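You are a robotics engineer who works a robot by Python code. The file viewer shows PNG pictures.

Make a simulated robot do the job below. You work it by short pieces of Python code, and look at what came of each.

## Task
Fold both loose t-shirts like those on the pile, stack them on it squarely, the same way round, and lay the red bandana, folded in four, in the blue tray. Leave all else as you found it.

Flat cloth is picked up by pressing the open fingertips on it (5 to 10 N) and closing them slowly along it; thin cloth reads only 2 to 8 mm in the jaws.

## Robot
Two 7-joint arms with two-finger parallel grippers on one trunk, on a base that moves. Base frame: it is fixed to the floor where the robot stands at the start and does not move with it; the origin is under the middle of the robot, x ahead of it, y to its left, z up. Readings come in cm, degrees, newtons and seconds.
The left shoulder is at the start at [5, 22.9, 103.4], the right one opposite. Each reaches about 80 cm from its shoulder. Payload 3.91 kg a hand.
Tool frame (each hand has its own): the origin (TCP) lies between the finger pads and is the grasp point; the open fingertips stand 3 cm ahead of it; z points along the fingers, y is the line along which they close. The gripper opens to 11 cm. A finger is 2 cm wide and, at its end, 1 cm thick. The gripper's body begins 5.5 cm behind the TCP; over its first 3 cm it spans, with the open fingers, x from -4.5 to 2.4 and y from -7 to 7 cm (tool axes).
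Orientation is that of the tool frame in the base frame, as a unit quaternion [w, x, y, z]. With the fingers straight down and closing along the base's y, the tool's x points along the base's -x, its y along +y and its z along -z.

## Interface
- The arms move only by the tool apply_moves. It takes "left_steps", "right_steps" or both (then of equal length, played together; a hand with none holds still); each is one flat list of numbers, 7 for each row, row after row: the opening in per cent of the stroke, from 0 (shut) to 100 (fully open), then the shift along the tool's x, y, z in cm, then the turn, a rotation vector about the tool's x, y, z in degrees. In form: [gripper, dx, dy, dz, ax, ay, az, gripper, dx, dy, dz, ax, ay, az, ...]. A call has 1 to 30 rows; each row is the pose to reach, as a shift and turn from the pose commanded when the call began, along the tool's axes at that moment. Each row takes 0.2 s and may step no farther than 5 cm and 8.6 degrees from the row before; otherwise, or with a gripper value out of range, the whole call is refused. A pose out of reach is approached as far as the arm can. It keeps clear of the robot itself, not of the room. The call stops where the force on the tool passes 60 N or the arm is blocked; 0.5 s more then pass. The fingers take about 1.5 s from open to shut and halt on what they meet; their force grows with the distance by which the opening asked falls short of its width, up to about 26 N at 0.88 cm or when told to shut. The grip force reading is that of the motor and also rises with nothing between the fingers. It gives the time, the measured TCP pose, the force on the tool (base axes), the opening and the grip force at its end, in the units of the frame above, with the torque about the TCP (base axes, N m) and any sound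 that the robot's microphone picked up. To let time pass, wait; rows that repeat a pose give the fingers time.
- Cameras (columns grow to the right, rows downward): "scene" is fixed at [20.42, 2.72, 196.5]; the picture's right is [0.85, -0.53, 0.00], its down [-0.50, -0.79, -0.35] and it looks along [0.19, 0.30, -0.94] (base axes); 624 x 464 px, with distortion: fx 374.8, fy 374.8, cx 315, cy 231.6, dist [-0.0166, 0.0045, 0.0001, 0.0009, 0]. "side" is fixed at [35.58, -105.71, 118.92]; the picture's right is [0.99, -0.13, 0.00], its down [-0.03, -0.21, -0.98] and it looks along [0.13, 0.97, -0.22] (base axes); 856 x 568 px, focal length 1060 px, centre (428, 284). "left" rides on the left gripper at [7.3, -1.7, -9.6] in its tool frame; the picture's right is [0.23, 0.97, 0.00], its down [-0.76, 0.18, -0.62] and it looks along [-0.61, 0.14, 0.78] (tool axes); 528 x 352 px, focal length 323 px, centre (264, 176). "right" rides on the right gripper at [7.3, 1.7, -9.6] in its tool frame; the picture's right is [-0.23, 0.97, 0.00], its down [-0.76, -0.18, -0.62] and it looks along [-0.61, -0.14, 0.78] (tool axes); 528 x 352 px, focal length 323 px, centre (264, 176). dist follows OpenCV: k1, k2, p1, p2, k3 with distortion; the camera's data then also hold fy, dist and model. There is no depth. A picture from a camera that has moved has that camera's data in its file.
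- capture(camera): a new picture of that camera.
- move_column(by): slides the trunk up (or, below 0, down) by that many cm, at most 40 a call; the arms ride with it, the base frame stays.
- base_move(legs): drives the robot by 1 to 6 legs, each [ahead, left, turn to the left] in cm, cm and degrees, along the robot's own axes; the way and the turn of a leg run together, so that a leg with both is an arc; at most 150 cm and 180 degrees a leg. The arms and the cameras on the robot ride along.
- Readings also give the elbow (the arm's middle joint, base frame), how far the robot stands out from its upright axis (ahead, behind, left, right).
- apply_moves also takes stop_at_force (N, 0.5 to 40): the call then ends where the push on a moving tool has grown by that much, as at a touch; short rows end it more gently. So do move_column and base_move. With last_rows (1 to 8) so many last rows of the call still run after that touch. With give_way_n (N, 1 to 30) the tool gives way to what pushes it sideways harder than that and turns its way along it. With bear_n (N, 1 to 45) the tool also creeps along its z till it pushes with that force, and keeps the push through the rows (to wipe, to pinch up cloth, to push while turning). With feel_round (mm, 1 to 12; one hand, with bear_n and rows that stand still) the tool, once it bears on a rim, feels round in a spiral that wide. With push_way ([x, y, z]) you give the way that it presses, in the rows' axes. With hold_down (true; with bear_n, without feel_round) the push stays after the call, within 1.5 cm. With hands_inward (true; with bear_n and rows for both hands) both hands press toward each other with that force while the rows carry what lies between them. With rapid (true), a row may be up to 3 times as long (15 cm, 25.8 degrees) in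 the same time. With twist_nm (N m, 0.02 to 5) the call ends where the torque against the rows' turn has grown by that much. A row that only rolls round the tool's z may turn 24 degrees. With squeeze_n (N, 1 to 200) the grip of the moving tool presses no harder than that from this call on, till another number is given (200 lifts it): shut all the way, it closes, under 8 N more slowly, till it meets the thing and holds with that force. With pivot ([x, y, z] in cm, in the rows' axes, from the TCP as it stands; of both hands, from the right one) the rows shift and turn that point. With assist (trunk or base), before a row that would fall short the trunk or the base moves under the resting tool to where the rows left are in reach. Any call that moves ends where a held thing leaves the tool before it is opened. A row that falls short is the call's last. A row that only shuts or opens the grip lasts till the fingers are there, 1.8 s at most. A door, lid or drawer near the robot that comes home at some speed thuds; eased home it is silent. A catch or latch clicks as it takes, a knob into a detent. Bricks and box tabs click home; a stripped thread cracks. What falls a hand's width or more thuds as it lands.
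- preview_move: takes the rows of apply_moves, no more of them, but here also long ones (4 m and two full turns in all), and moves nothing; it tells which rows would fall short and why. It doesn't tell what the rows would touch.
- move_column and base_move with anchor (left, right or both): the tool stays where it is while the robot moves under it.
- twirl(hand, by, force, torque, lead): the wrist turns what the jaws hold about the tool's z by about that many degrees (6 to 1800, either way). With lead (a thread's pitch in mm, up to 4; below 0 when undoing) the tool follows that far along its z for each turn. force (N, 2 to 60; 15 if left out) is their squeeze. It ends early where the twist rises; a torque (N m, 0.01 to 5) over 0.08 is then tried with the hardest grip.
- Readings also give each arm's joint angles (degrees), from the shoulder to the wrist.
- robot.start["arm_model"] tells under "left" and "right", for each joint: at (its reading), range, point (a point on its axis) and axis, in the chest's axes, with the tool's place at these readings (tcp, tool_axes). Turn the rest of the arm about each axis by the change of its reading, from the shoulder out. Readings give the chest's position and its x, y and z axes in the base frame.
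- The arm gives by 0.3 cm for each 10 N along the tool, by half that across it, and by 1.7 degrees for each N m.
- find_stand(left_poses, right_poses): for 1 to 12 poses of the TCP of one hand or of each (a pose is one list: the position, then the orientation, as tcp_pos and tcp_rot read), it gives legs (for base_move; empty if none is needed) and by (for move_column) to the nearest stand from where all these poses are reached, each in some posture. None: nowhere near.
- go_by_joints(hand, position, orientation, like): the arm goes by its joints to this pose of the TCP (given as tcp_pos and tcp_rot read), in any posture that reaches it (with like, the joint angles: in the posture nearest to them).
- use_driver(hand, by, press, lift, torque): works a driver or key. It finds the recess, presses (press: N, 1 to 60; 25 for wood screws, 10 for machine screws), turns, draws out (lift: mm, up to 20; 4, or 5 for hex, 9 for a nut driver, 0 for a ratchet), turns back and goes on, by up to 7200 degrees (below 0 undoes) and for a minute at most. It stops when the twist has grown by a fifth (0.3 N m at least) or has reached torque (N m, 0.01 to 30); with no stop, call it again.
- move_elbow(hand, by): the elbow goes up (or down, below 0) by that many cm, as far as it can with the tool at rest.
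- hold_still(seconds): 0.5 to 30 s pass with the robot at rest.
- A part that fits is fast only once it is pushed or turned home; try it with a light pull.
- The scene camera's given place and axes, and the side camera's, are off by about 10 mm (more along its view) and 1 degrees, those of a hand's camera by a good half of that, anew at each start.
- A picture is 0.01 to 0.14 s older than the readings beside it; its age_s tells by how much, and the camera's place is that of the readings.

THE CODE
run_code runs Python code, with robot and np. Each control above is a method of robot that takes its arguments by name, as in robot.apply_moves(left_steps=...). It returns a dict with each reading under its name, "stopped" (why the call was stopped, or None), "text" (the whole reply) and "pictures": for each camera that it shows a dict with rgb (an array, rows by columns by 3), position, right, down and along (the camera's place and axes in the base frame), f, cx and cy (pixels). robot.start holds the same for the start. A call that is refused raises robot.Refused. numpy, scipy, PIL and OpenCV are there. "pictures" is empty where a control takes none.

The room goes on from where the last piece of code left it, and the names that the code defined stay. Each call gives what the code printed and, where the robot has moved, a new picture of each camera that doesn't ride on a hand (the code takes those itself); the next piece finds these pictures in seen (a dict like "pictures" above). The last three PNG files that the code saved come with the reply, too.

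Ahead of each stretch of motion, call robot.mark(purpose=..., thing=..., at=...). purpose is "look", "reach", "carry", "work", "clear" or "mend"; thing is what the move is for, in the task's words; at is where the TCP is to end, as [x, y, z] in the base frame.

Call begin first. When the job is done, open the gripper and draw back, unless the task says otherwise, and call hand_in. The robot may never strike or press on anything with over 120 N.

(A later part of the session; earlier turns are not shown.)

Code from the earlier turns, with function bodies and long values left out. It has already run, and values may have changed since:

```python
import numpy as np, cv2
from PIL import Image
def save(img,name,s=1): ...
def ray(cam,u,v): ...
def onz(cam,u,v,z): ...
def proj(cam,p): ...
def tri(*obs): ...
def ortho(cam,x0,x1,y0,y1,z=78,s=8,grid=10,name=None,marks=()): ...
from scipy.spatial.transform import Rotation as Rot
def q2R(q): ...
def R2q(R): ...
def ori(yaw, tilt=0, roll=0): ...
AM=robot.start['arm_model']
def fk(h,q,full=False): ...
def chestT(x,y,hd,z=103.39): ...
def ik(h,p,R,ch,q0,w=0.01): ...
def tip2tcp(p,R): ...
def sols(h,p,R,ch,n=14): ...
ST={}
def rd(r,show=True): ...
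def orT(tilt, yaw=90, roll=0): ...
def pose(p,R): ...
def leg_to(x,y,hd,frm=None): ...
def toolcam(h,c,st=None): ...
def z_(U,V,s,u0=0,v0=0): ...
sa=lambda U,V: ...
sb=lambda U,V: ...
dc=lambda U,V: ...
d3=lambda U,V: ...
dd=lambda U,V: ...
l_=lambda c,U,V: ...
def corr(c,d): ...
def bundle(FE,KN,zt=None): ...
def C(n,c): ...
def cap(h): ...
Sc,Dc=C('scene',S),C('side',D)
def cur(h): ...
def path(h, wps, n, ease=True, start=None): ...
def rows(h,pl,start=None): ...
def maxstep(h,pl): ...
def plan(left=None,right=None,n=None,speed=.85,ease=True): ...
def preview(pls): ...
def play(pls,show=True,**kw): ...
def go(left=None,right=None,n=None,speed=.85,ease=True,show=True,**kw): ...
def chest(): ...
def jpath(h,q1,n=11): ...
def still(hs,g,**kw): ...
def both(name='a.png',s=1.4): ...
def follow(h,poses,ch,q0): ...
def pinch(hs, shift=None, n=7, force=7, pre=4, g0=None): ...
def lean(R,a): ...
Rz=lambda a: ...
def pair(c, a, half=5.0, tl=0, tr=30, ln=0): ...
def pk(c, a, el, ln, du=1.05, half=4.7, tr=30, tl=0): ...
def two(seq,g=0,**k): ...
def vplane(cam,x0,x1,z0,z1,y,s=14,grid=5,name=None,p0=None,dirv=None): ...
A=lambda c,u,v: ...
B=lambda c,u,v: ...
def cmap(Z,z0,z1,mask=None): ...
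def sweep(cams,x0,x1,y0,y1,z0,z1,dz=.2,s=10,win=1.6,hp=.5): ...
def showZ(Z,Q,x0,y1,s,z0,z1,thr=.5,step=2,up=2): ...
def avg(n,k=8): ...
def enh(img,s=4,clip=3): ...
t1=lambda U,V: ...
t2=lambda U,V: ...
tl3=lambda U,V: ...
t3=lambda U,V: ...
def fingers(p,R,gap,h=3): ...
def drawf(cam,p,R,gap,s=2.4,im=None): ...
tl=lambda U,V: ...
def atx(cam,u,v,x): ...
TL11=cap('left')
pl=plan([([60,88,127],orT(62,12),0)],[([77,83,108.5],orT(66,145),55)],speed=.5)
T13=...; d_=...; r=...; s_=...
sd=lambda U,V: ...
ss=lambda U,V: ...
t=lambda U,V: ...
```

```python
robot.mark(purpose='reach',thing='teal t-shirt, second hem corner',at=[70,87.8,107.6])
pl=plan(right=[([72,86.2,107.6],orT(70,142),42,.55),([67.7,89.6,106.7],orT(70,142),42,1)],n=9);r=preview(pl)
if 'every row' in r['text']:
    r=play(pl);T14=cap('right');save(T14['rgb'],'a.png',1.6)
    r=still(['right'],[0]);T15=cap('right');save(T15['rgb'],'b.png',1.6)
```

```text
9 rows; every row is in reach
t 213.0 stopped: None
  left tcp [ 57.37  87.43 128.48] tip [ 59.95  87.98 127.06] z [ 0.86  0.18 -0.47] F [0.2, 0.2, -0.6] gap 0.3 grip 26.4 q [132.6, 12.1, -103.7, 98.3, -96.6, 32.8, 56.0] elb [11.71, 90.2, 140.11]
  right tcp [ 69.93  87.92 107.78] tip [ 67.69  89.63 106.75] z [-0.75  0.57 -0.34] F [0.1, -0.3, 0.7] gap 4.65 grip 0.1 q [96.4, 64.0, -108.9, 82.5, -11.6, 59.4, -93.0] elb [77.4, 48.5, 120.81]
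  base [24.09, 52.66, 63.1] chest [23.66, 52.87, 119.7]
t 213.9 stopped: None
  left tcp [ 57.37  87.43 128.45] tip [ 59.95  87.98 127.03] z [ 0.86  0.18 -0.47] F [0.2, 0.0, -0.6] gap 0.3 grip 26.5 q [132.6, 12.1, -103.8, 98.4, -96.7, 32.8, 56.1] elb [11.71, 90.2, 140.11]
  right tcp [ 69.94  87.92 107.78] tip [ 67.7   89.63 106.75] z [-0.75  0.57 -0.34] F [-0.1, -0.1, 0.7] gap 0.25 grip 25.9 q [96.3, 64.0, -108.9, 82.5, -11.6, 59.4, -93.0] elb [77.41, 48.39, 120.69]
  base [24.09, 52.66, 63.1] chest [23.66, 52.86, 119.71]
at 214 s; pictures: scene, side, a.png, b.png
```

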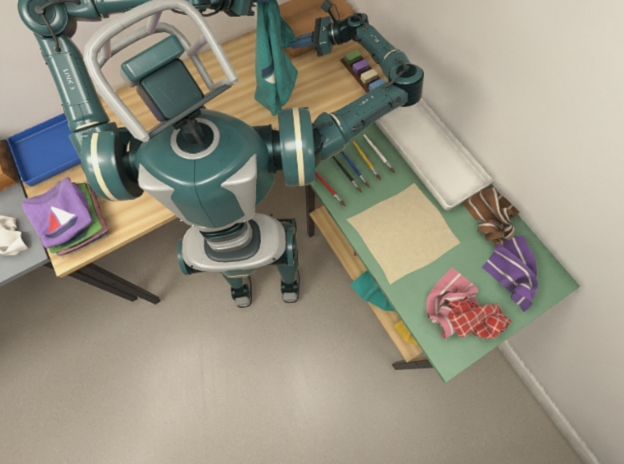

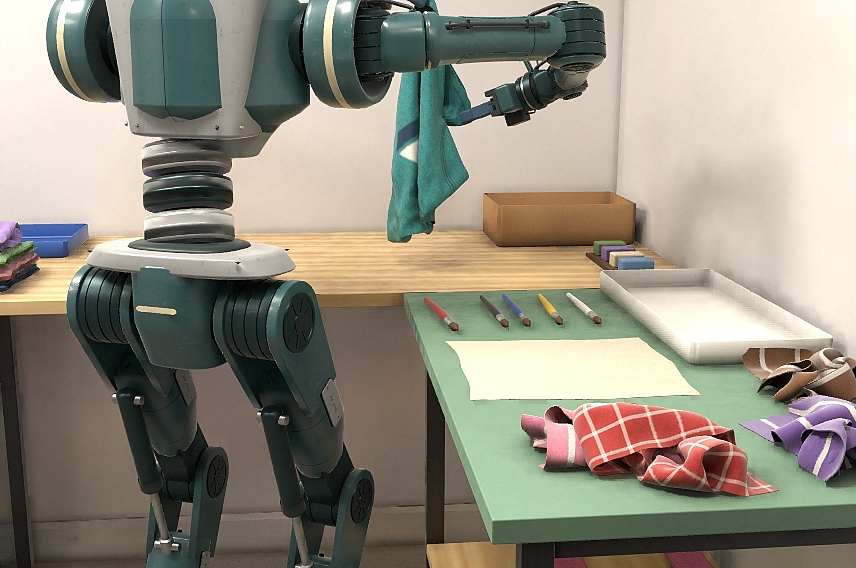

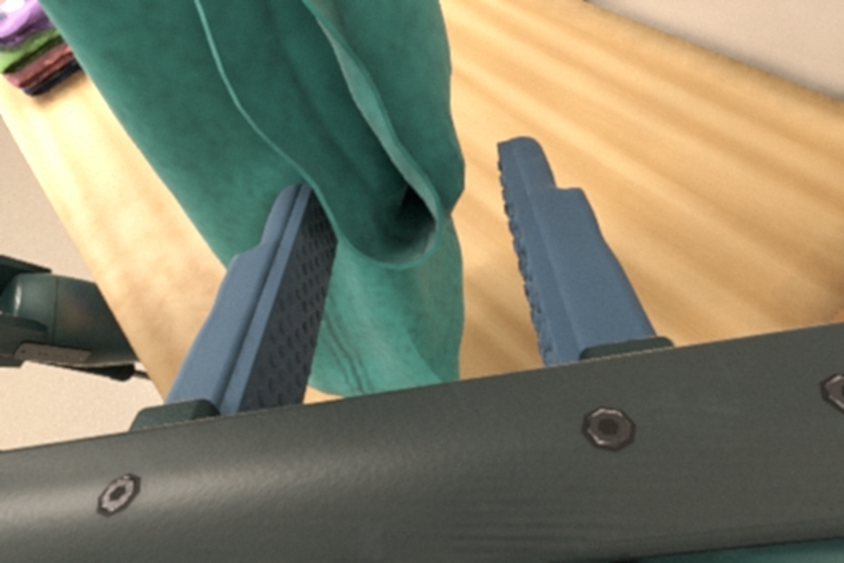

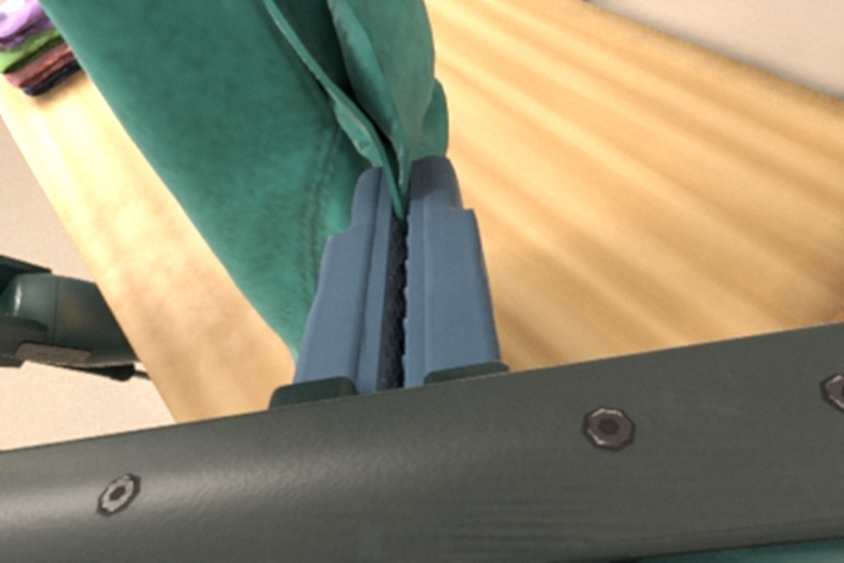

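```python
robot.mark(purpose='work',thing='teal t-shirt, spread it by the hem',at=[56,88,127])
wl=[([53,89,127],orT(54,4),0,.5),([45,90,126],orT(45,-8),0,1)]
wr=[([69,88,117],orT(60,153),0,.5),([68,86.5,126],orT(45,168),0,1)]
pl=plan(wl,wr,speed=.6);r=preview(pl)
if 'every row' in r['text']:
    r=play(pl)
    d_=avg('side',4);s_=avg('scene',4)
    save(np.hstack([vplane(d_,33,83,74,130,88,s=14),vplane(s_,33,83,74,130,88,s=14)]),'a.png')
    TL16,T16=both('b.png')
```

```text
11 rows; every row is in reach
t 216.9 stopped: None
  left tcp [ 42.87  90.32 128.05] tip [ 44.98  90.03 125.93] z [ 0.7  -0.1  -0.71] F [0.3, 0.1, -0.4] gap 0.3 grip 25.6 q [123.5, 36.2, -89.9, 104.3, -58.8, 56.8, 0.4] elb [0.4, 94.69, 134.19]
  right tcp [ 70.04  85.92 128.13] tip [ 67.97  86.37 126.01] z [-0.69  0.15 -0.71] F [-0.8, -0.2, -0.3] gap 0.25 grip 26.0 q [123.0, 43.3, -108.9, 55.2, -26.3, 104.7, -80.7] elb [73.3, 56.22, 132.2]
  base [24.09, 52.66, 63.1] chest [23.67, 52.87, 119.75]
at 220 s; pictures: scene, side, a.png, b.png
```

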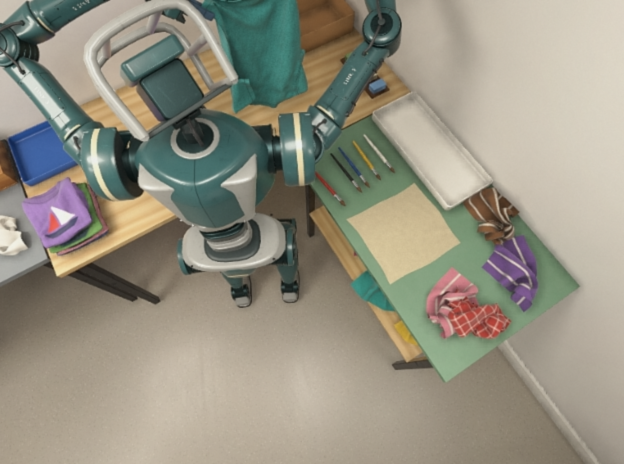

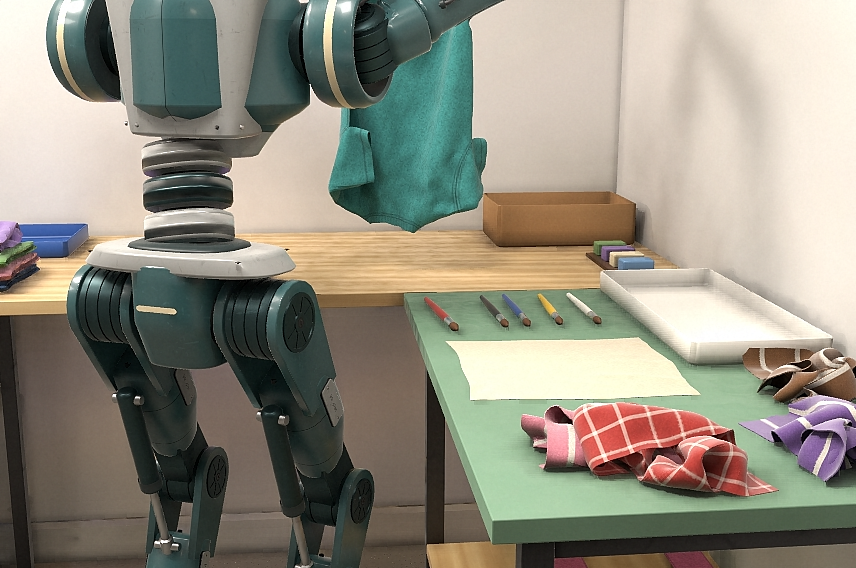

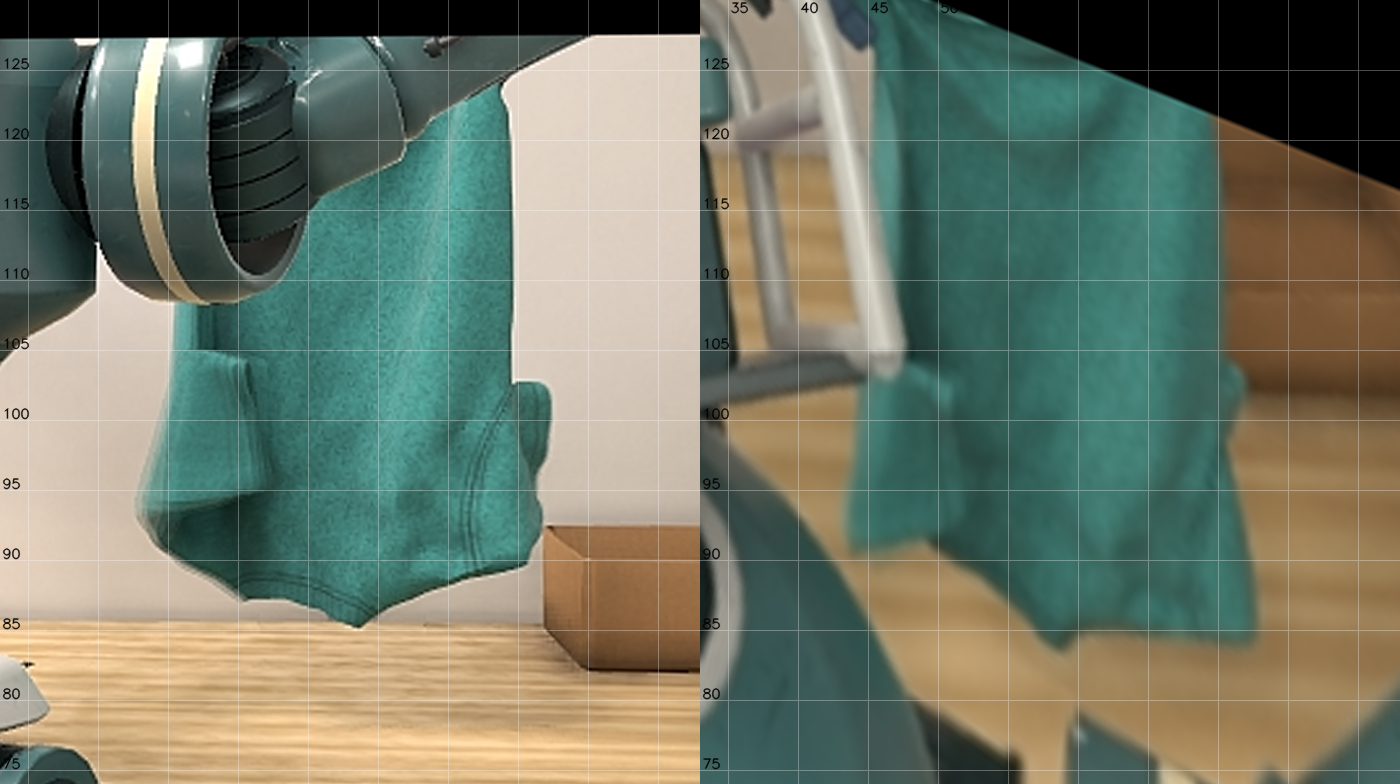

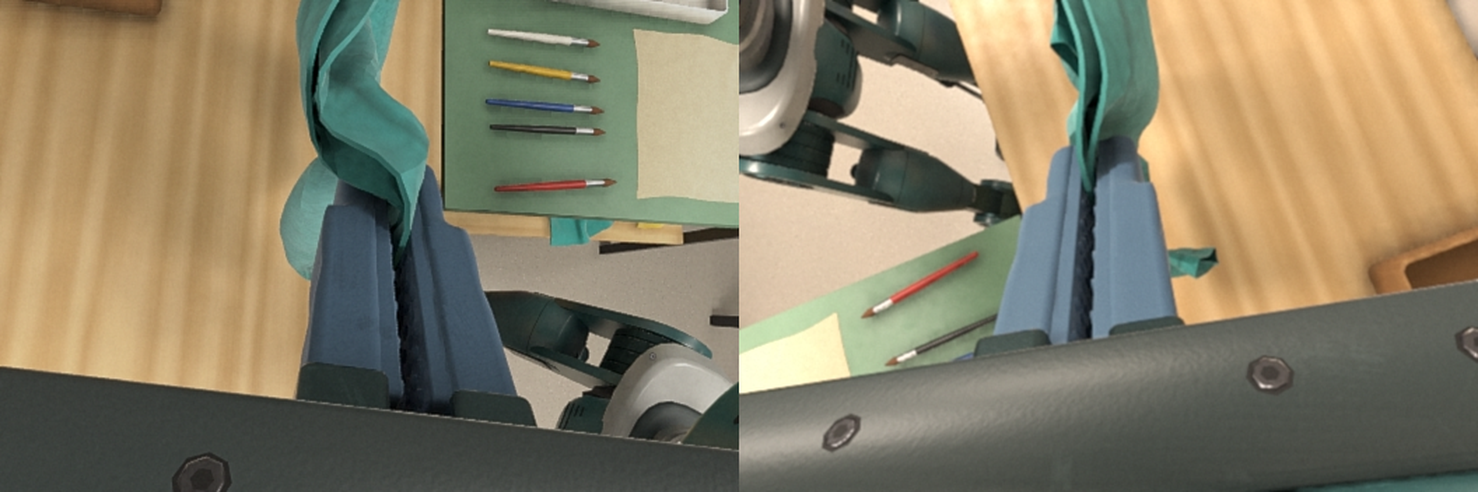

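```python
import inspect
print(ST.keys() if isinstance(ST,dict) else ST)
S=cap('scene'); D=cap('side')
save(S['rgb'],'s.png',2); save(D['rgb'],'d.png',1.5)
L,R=both('h.png')
```

```text
dict_keys(['stopped', 'time', 'left_tcp_pos', 'left_tcp_rot', 'left_wrist_force', 'left_moment', 'left_finger_gap', 'left_grasp_force', 'left_joint angles', 'left_elbow', 'right_tcp_pos', 'right_tcp_rot', 'right_wrist_force', 'right_moment', 'right_finger_gap', 'right_grasp_force', 'right_joint angles', 'right_elbow', 'trunk travel left (down, up)', 'robot x, y, heading', 'stands out', 'chest position', 'chest axes', 'arm_model', "right joints allow a turn about the tool's z of", "left joints allow a turn about the tool's z of", 'left_mean force', 'right_mean force', 'the trunk leant on something, up to 32 N', 'stops so far', 'stopped in row 6 (right hand)'])
at 220 s; pictures: s.png, d.png, h.png
```

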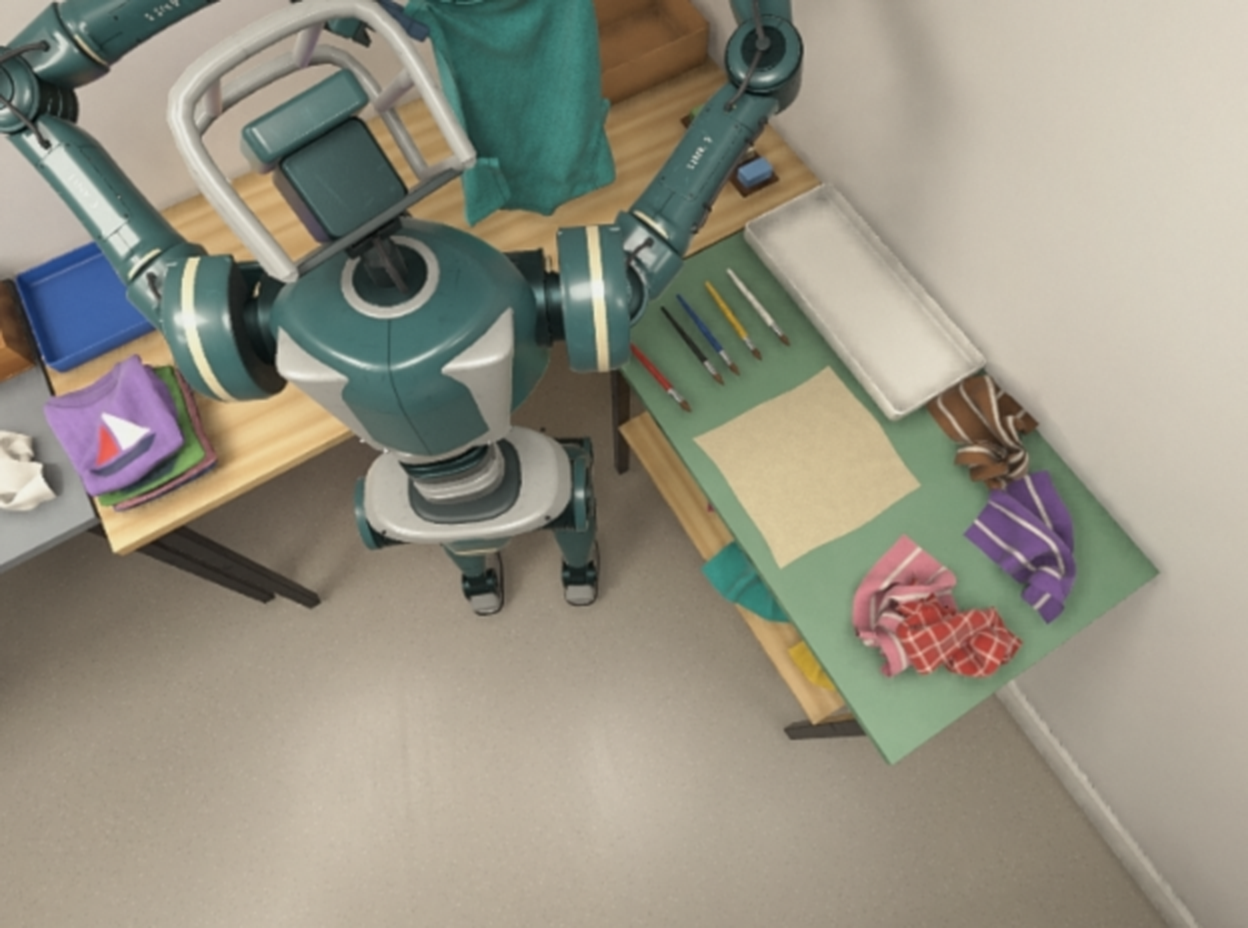

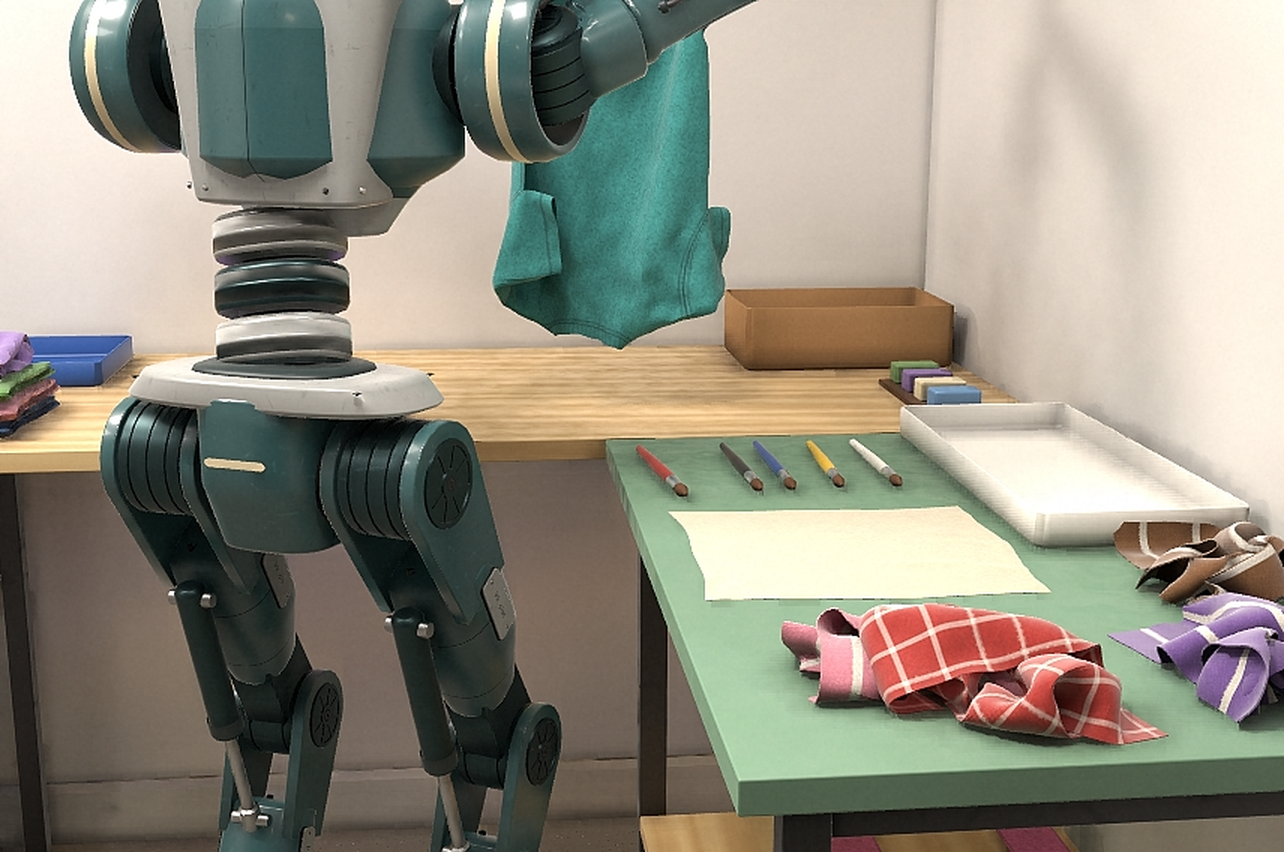

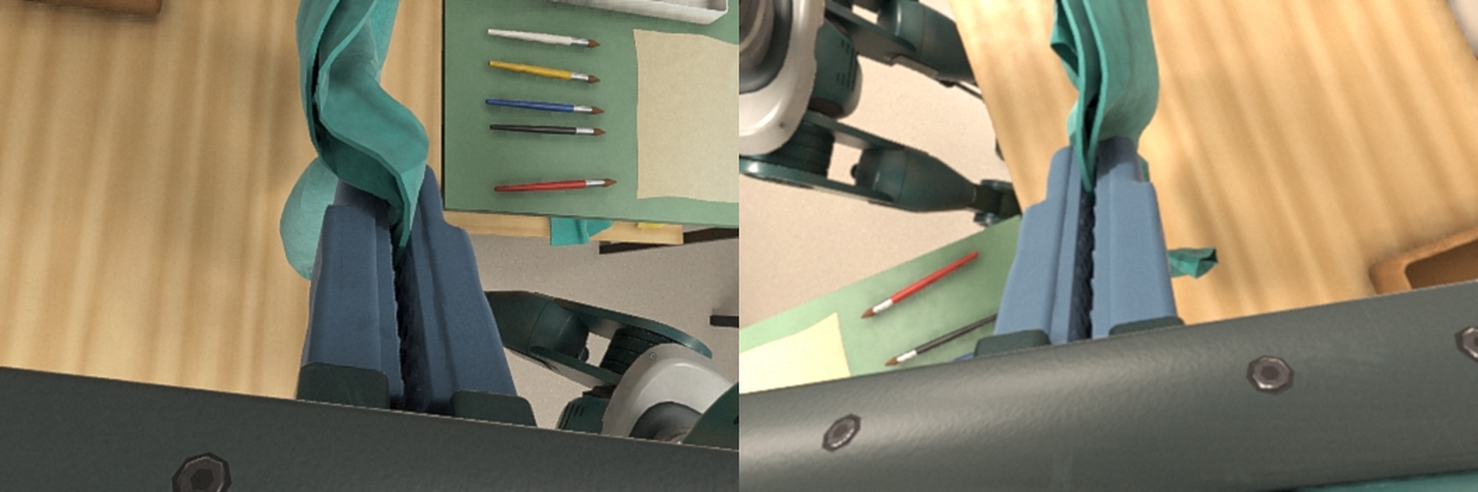

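```python
for k in ['the trunk leant on something, up to 32 N','stopped in row 6 (right hand)']: ST.pop(k)
KNOWN=set(ST.keys())
_rd0=rd
def rd(r,show=True):
    for k,v in r.items():
        if k not in KNOWN and k not in('pictures','text'): print('  !! NOTE:',k,v)
    return _rd0(r,show)
a=vplane(Dc,0,40,50,125,0,s=10)
b=cv2.resize(Dc['rgb'],None,fx=750/568,fy=750/568)
Image.fromarray(np.hstack([a,b[:750]])).save('a.png')
save(np.hstack([Sc['rgb'],S['rgb']]),'b.png',1.3)
```

```text
at 220 s; pictures: a.png, b.png
```

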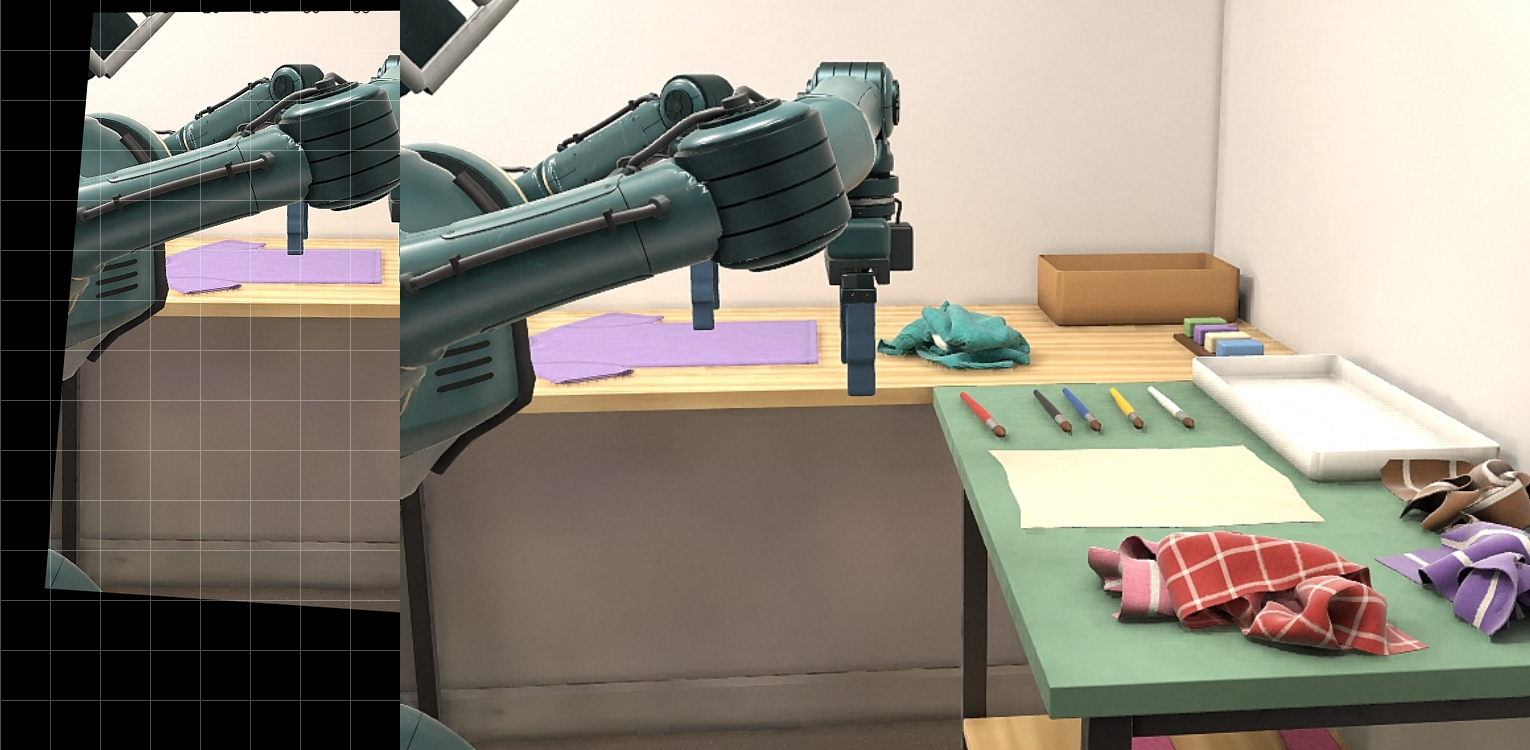

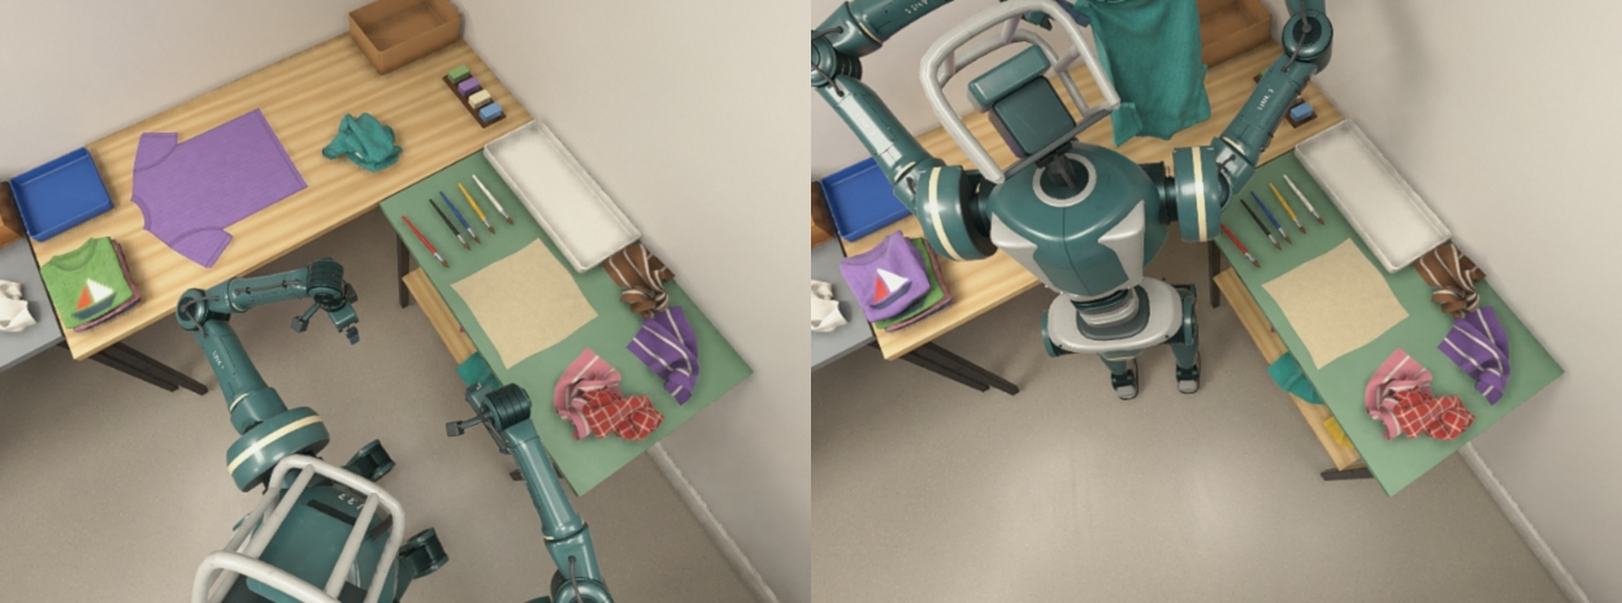

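```python
ortho(Sc,-35,50,68,135,z=78,s=12,grid=5,name='a.png')
print('right sleeve cuff',tri((R,340,182),(D,485,140)))
print('left sleeve cuff',tri((S,497/2,158/2),(D,555/1.5,197/1.5)))
def pr(c,phi,w=25.3,tl=45,tr=45,ln=0,yl=0,yr=0):
    # hem held by both corners; phi: heading the front faces
    c=np.array(c,float);v=Rz(phi-90)@np.array([1.,0,0]);a=Rot.from_rotvec(np.radians(ln)*-v).as_matrix()
    return (c-v*w/2,a@orT(tl,phi-90+yl)),(c+v*w/2,a@orT(tr,phi+90+yr))
ch=chestT(23.67,52.87,63.1,119.75)
seq=[((57,92,124),105,25,40,35),((58,96,119.5),128,25.3,38,25),((46,97,112),132,25.3,38,20),((34,97,104),150,25.3,38,12)]
for i,h in enumerate(('left','right')):
    follow(h,[pr(*s)[i] for s in seq],ch,ST[h+'_joint angles'])
print(AM['left']['range'],AM['right']['range'])
```

```text
right sleeve cuff (array([ 71.67,  90.88, 102.08]), [0.96, 0.96])
left sleeve cuff (array([ 50.47,  86.22, 104.18]), [0.12, 0.12])
   left [ 45.  89. 124.] [135.  30. -98. 112. -71.  57.  37.] err 0.00 elbow [  2.  92. 139.] wrist [ 31.  85. 141.]
   left [ 48.  88. 120.] [ 140.   15. -106.  110.  -81.   59.   72.] err 0.00 elbow [  9.  88. 143.] wrist [ 37.  80. 137.]
   left [ 37.  89. 112.] [ 141.   31. -113.  137.  -97.   58.   89.] err 0.00 elbow [  1.  90. 140.] wrist [ 27.  79. 129.]
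   left [ 28.  86. 104.] [ 135.   21. -118.  144. -103.   69.  120.] err 4.98 elbow [  7.  91. 140.] wrist [ 26.  76. 123.]
   right [ 69.  95. 124.] [ 121.   14. -147.   25.   -6.  115. -121.] err 5.19 elbow [ 64.  68. 134.] wrist [ 78.  94. 141.]
   right [ 68. 104. 120.] [ 111.    1. -147.    9.  -18.  115. -145.] err 9.25 elbow [ 59.  74. 129.] wrist [ 71. 100. 138.]
   right [ 55. 105. 112.] [ 105.  -11. -138.    8.  -25.  110. -139.] err 4.58 elbow [ 53.  77. 126.] wrist [ 60. 105. 132.]
   right [ 40. 108. 104.] [  96.  -23.  -91.   14.  -77.  100. -139.] err 3.60 elbow [ 46.  78. 123.] wrist [ 43. 108. 125.]
[[-66.0, 170.0], [-23.0, 147.0], [-147.0, 147.0], [2.0, 144.0], [-164.0, 164.0], [-115.0, 115.0], [-172.0, 172.0]] [[-66.0, 170.0], [-23.0, 147.0], [-147.0, 147.0], [2.0, 144.0], [-164.0, 164.0], [-115.0, 115.0], [-172.0, 172.0]]
at 220 s; pictures: a.png
```

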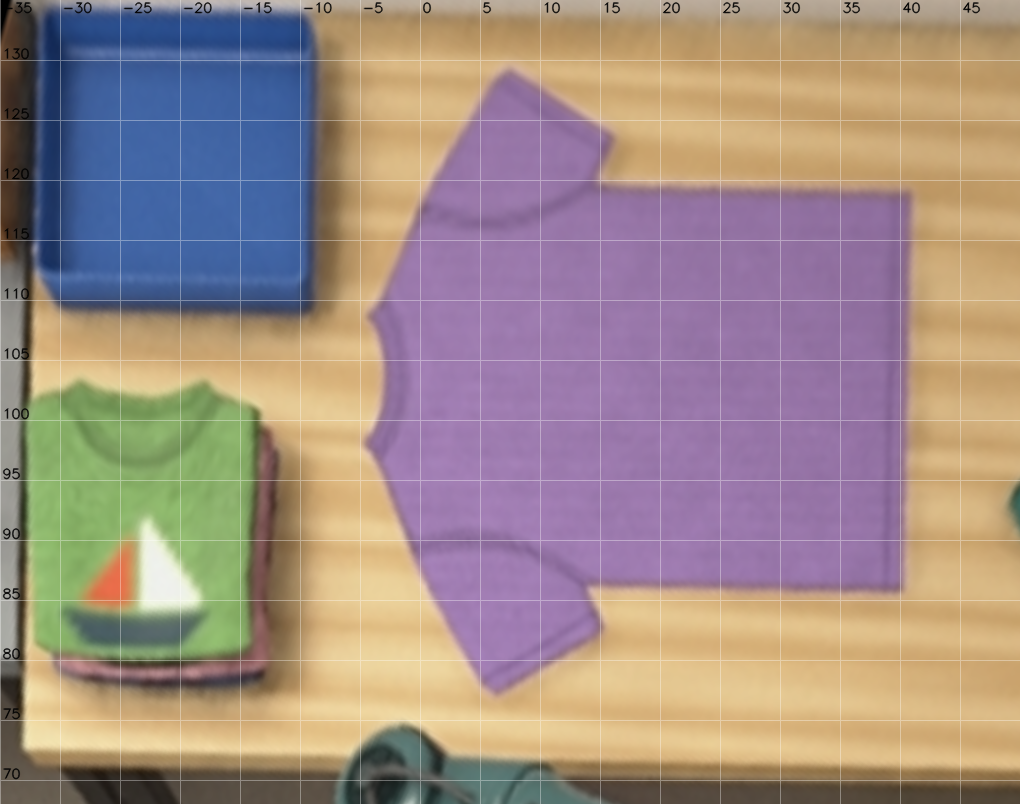

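```python
ims=[ortho(c,0,60,30,90,z=86,s=8,grid=5,marks=[(24.09,52.66)]) for c in (S,L,R)]
Image.fromarray(np.hstack(ims)).save('a.png')
vplane(D,0,50,40,125,52,s=10,name='b.png')
```

```text
at 220 s; pictures: a.png, b.png
```

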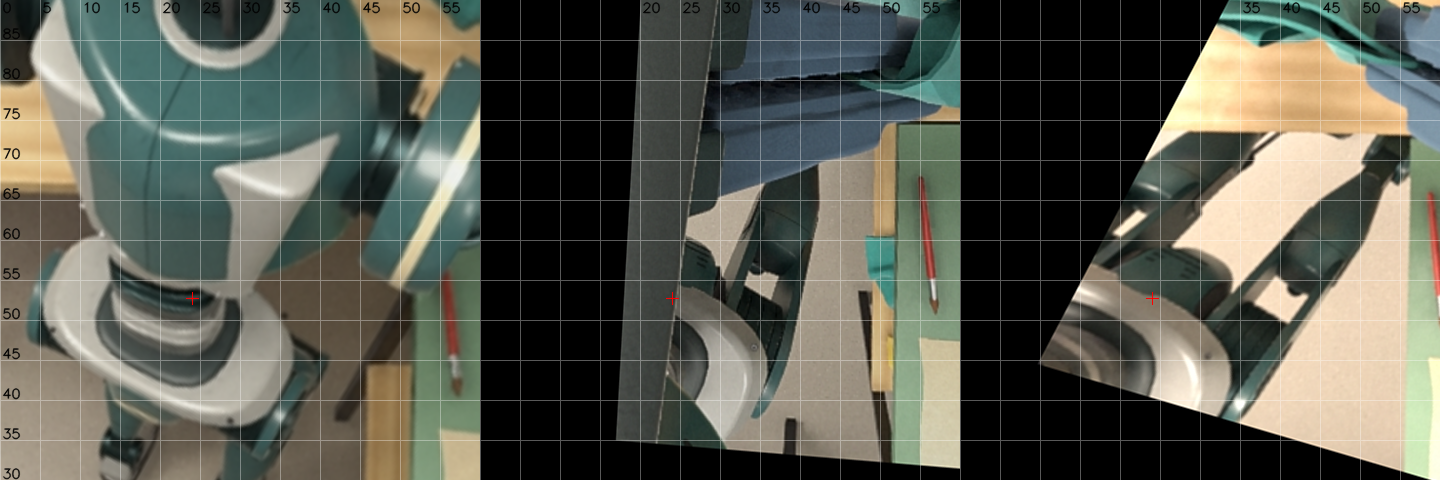

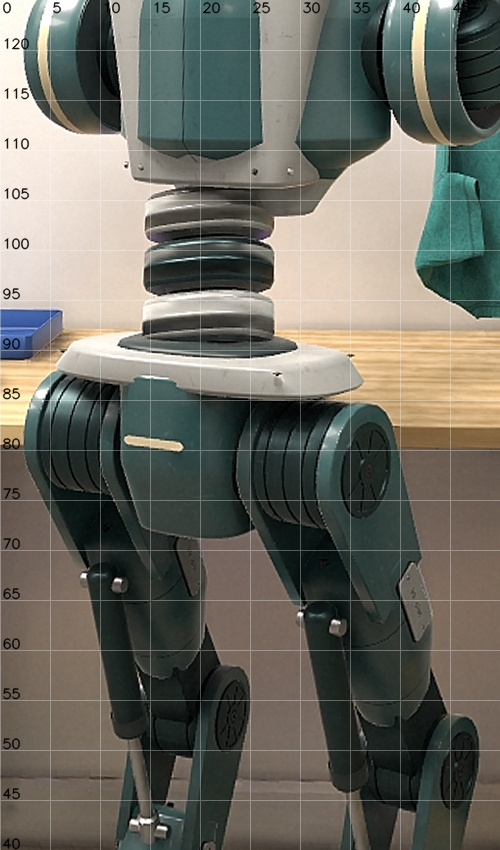

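```python
pl_,Rl=cur('left');pr_,Rr=cur('right')
v=(pr_-pl_);v/=np.linalg.norm(v)
robot.mark(purpose='work',thing='teal t-shirt',at=list(map(float,pl_-6*v-3*Rl[:,2])))
r=go(left=[(pl_-6*v,Rl,0)],n=8,ease=False,stop_at_force=2.5)
print(np.linalg.norm(cur('left')[0]-cur('right')[0]))
L,R=both('h.png')
```

```text
!! NOTE: stopped in row 8 (left hand) the force on the tool changed by as much as was asked; the commanded pose now lies on the row's line, as far along as the tool got
t 223.4 stopped: stopped in row 8 (left hand): the force on the tool changed by as much as was asked; the commanded pose now lies on the row's line, as far along as the tool got
  left tcp [ 37.04  91.24 128.07] tip [ 39.15  90.94 125.95] z [ 0.7  -0.1  -0.71] F [2.7, -0.6, -0.7] gap 0.3 grip 25.7 q [123.1, 46.7, -87.6, 110.4, -56.5, 60.8, -2.7] elb [-4.9, 94.09, 132.21]
  right tcp [ 69.91  85.98 128.08] tip [ 67.84  86.44 125.96] z [-0.69  0.15 -0.71] F [-2.7, 0.1, -0.1] gap 0.25 grip 25.9 q [123.0, 43.4, -108.8, 55.6, -26.3, 104.4, -80.6] elb [73.3, 56.22, 132.2]
  base [24.09, 52.66, 63.1] chest [23.66, 52.86, 119.75]
time: 223.4
left_tcp_pos: [37.04, 91.24, 128.07]
left_tcp_rot: [0.027, 0.921, -0.064, 0.383]
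left_wrist_force: [2.7, -0.6, -0.7]
left_moment: [0.0, 0.0, 0.07]
left_finger_gap: 0.3
left_grasp_force: 25.7
left_joint angles: [123.1, 46.7, -87.6, 110.4, -56.5, 60.8, -2.7]
left_elbow: [-4.9, 94.09, 132.21]
right_tcp_pos: [69.91, 85.98, 128.08]
right_tcp_rot: [-0.38, 0.098, 0.919, 0.043]
right_wrist_for
29.045441665399
at 224 s; pictures: scene, side, h.png
```

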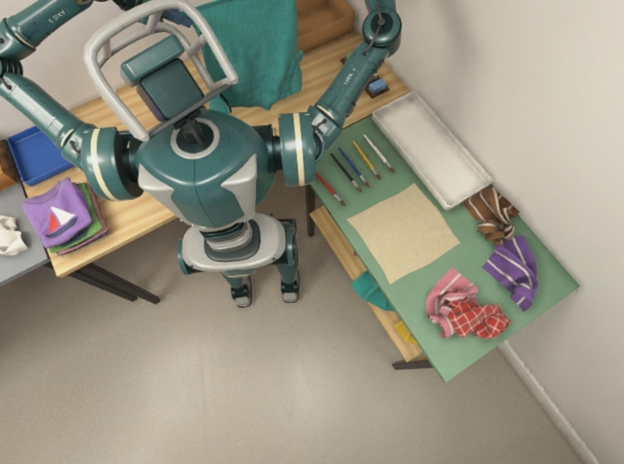

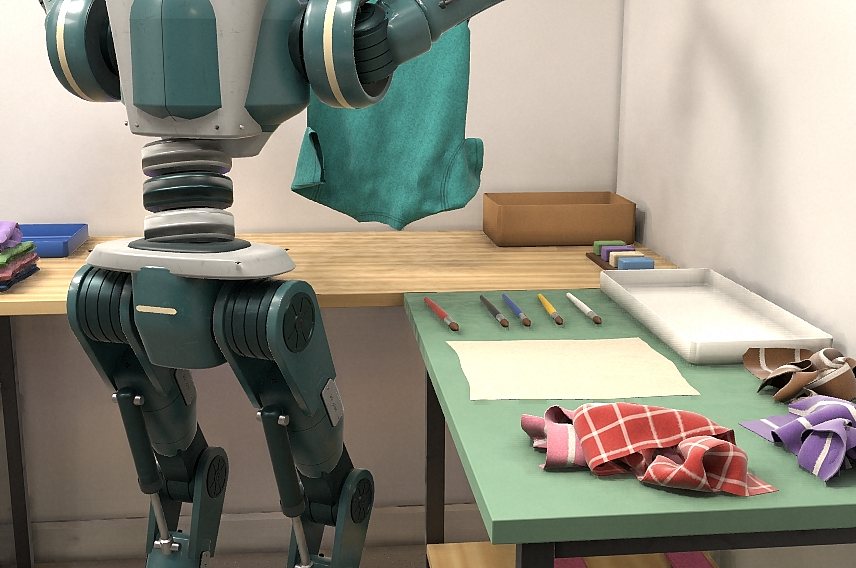

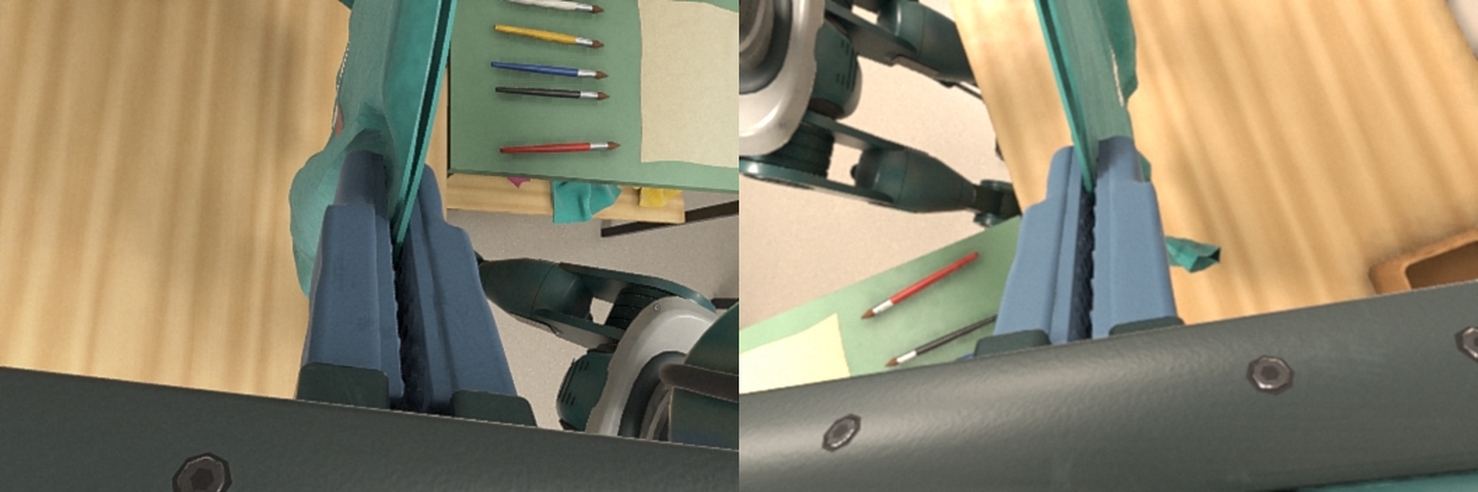

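```python
D=avg('side',3);S=avg('scene',3)
a=vplane(D,30,80,80,125,88,s=16)
b=cv2.resize(S['rgb'][0:130,190:330],None,fx=720/130,fy=720/130,interpolation=cv2.INTER_CUBIC)
Image.fromarray(np.hstack([a,b[:720]])).save('a.png')
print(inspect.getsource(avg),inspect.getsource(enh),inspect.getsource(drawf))
```

```text
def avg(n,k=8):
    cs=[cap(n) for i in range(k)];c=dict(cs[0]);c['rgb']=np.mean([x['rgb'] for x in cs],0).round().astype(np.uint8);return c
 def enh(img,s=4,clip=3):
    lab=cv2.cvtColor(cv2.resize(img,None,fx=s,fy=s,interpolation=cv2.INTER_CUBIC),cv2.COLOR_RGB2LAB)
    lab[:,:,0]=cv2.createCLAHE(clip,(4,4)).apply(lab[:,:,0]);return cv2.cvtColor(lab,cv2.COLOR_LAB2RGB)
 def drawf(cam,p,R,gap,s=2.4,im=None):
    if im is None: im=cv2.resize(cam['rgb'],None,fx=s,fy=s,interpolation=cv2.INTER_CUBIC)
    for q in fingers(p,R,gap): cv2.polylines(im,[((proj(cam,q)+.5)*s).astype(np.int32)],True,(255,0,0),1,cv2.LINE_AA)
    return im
at 224 s; pictures: a.png
```

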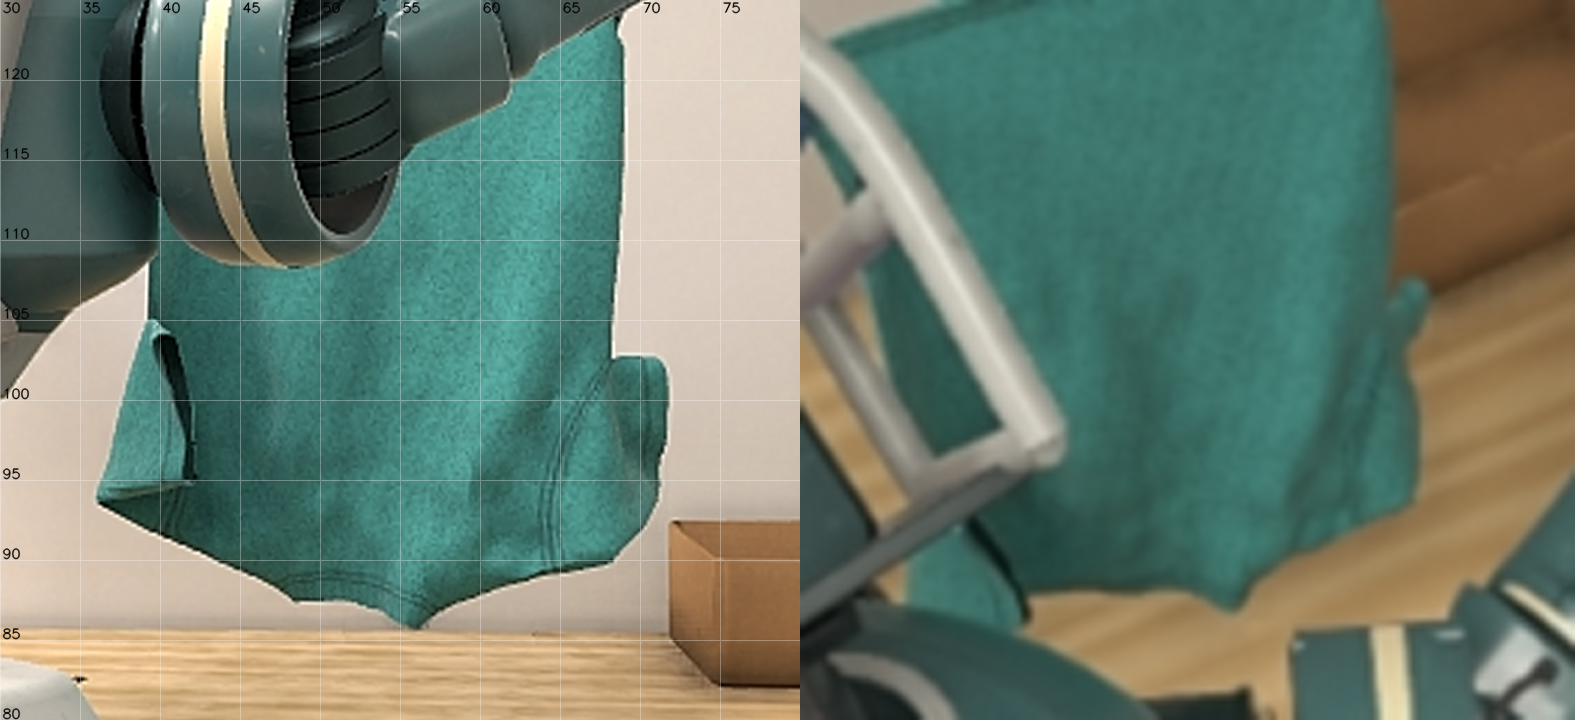

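```python
ch=chestT(23.8,54.5,90,113.7)
seq=[((33,97,120),108,28.5,45,45),((31,75,120),90,28.5,45,45),((26,84,110),90,28.5,45,45),((24,98,98),90,28.5,40,40),((24,110,87),90,28.5,28,28),((24,115.5,81),90,28.5,20,20)]
for i,h in enumerate(('left','right')):
    follow(h,[pr(*s)[i] for s in seq],ch,ST[h+'_joint angles'])
print(leg_to(24,54.5,90))
```

```text
left [ 19.  93. 120.] [125.  50. -86. 116. -55.  62.  -1.] err 0.00 elbow [-22.  77. 126.] wrist [  5.  88. 136.]
   left [ 17.  75. 120.] [129.  64. -73. 136. -33.  65.  -6.] err 0.00 elbow [-26.  71. 124.] wrist [  1.  75. 136.]
   left [ 12.  84. 110.] [112.  75. -86. 134. -46.  64. -30.] err 0.00 elbow [-28.  69. 118.] wrist [ -4.  84. 126.]
   left [10. 98. 98.] [ 96.  61. -96. 109. -57.  61. -51.] err 0.00 elbow [-25.  76. 115.] wrist [ -4.  98. 115.]
   left [ 10. 110.  87.] [  88.   38. -101.   74.  -63.   63.  -62.] err 0.00 elbow [-16.  85. 113.] wrist [ -1. 110. 106.]
   left [ 10. 116.  81.] [  83.   22. -103.   48.  -65.   66.  -70.] err 0.00 elbow [ -9.  89. 110.] wrist [  2. 116. 102.]
   right [ 47. 101. 120.] [ 125.   47. -108.   65.  -25.  103.  -78.] err 0.00 elbow [ 68.  78. 126.] wrist [ 61. 106. 136.]
   right [ 45.  75. 120.] [144.  90. -89. 128. -24.  91. -27.] err 0.00 elbow [ 78.  61. 115.] wrist [ 61.  75. 136.]
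   right [ 40.  84. 110.] [ 128.   82. -103.  132.  -41.   69.  -40.] err 0.00 elbow [ 77.  65. 117.] wrist [ 56.  84. 126.]
   right [38. 98. 98.] [ 108.   60. -110.  108.  -51.   56.  -55.] err 0.00 elbow [ 73.  76. 118.] wrist [ 52.  98. 115.]
   right [ 38. 110.  87.] [  95.   36. -112.   74.  -54.   58.  -66.] err 0.00 elbow [ 64.  85. 115.] wrist [ 49. 110. 106.]
   right [ 38. 116.  81.] [  87.   21. -114.   48.  -55.   63.  -73.] err 0.00 elbow [ 56.  89. 111.] wrist [ 46. 116. 102.]
[1.7849495887534033, 0.5202747962951829, 26.9]
at 224 s; pictures: none, as the robot has not moved
```

```python
robot.mark(purpose='carry',thing='teal t-shirt',at=[13.6,75,122.6])
r=rd(robot.base_move(legs=[leg_to(24,54,90)]))
a,b=pr((30,75,120.5),90,28.5)
pl=plan(left=[(*a,0)],right=[(*b,0)],n=16);pv=preview(pl)
if 'every row' in pv['text']: play(pl)
L,R=both('h.png')
```

```text
t 226.2 stopped: None
  left tcp [ 18.41  94.56 128.04] tip [ 20.43  95.23 125.92] z [ 0.67  0.22 -0.71] F [2.1, 0.7, -0.5] gap 0.3 grip 25.8 q [123.0, 46.7, -87.6, 110.4, -56.5, 60.8, -2.8] elb [-20.4, 78.41, 132.2]
  right tcp [ 50.15 104.52 128.09] tip [ 48.09 104.   125.97] z [-0.69 -0.17 -0.71] F [-2.1, -1.2, -0.4] gap 0.28 grip 26.3 q [123.0, 43.4, -108.8, 55.6, -26.2, 104.4, -80.6] elb [66.49, 79.4, 132.19]
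  base [23.31, 53.96, 89.8] chest [23.54, 54.28, 119.75]
16 rows; every row is in reach
t 230.8 stopped: None
  left tcp [ 13.71  75.06 122.72] tip [ 15.83  75.06 120.6 ] z [ 0.71  0.   -0.71] F [1.7, 0.0, -0.5] gap 0.3 grip 25.3 q [122.5, 70.2, -75.5, 144.0, -39.0, 60.8, -9.0] elb [-27.81, 69.62, 126.8]
  right tcp [ 46.32  74.98 122.5 ] tip [ 44.19  74.99 120.38] z [-0.71  0.   -0.71] F [-1.7, -0.5, -0.3] gap 0.25 grip 26.4 q [142.6, 96.7, -96.6, 136.8, -30.0, 86.3, -31.9] elb [77.51, 58.2, 118.3]
  base [23.31, 53.96, 89.8] chest [23.56, 54.26, 119.78]
at 232 s; pictures: scene, side, h.png
```

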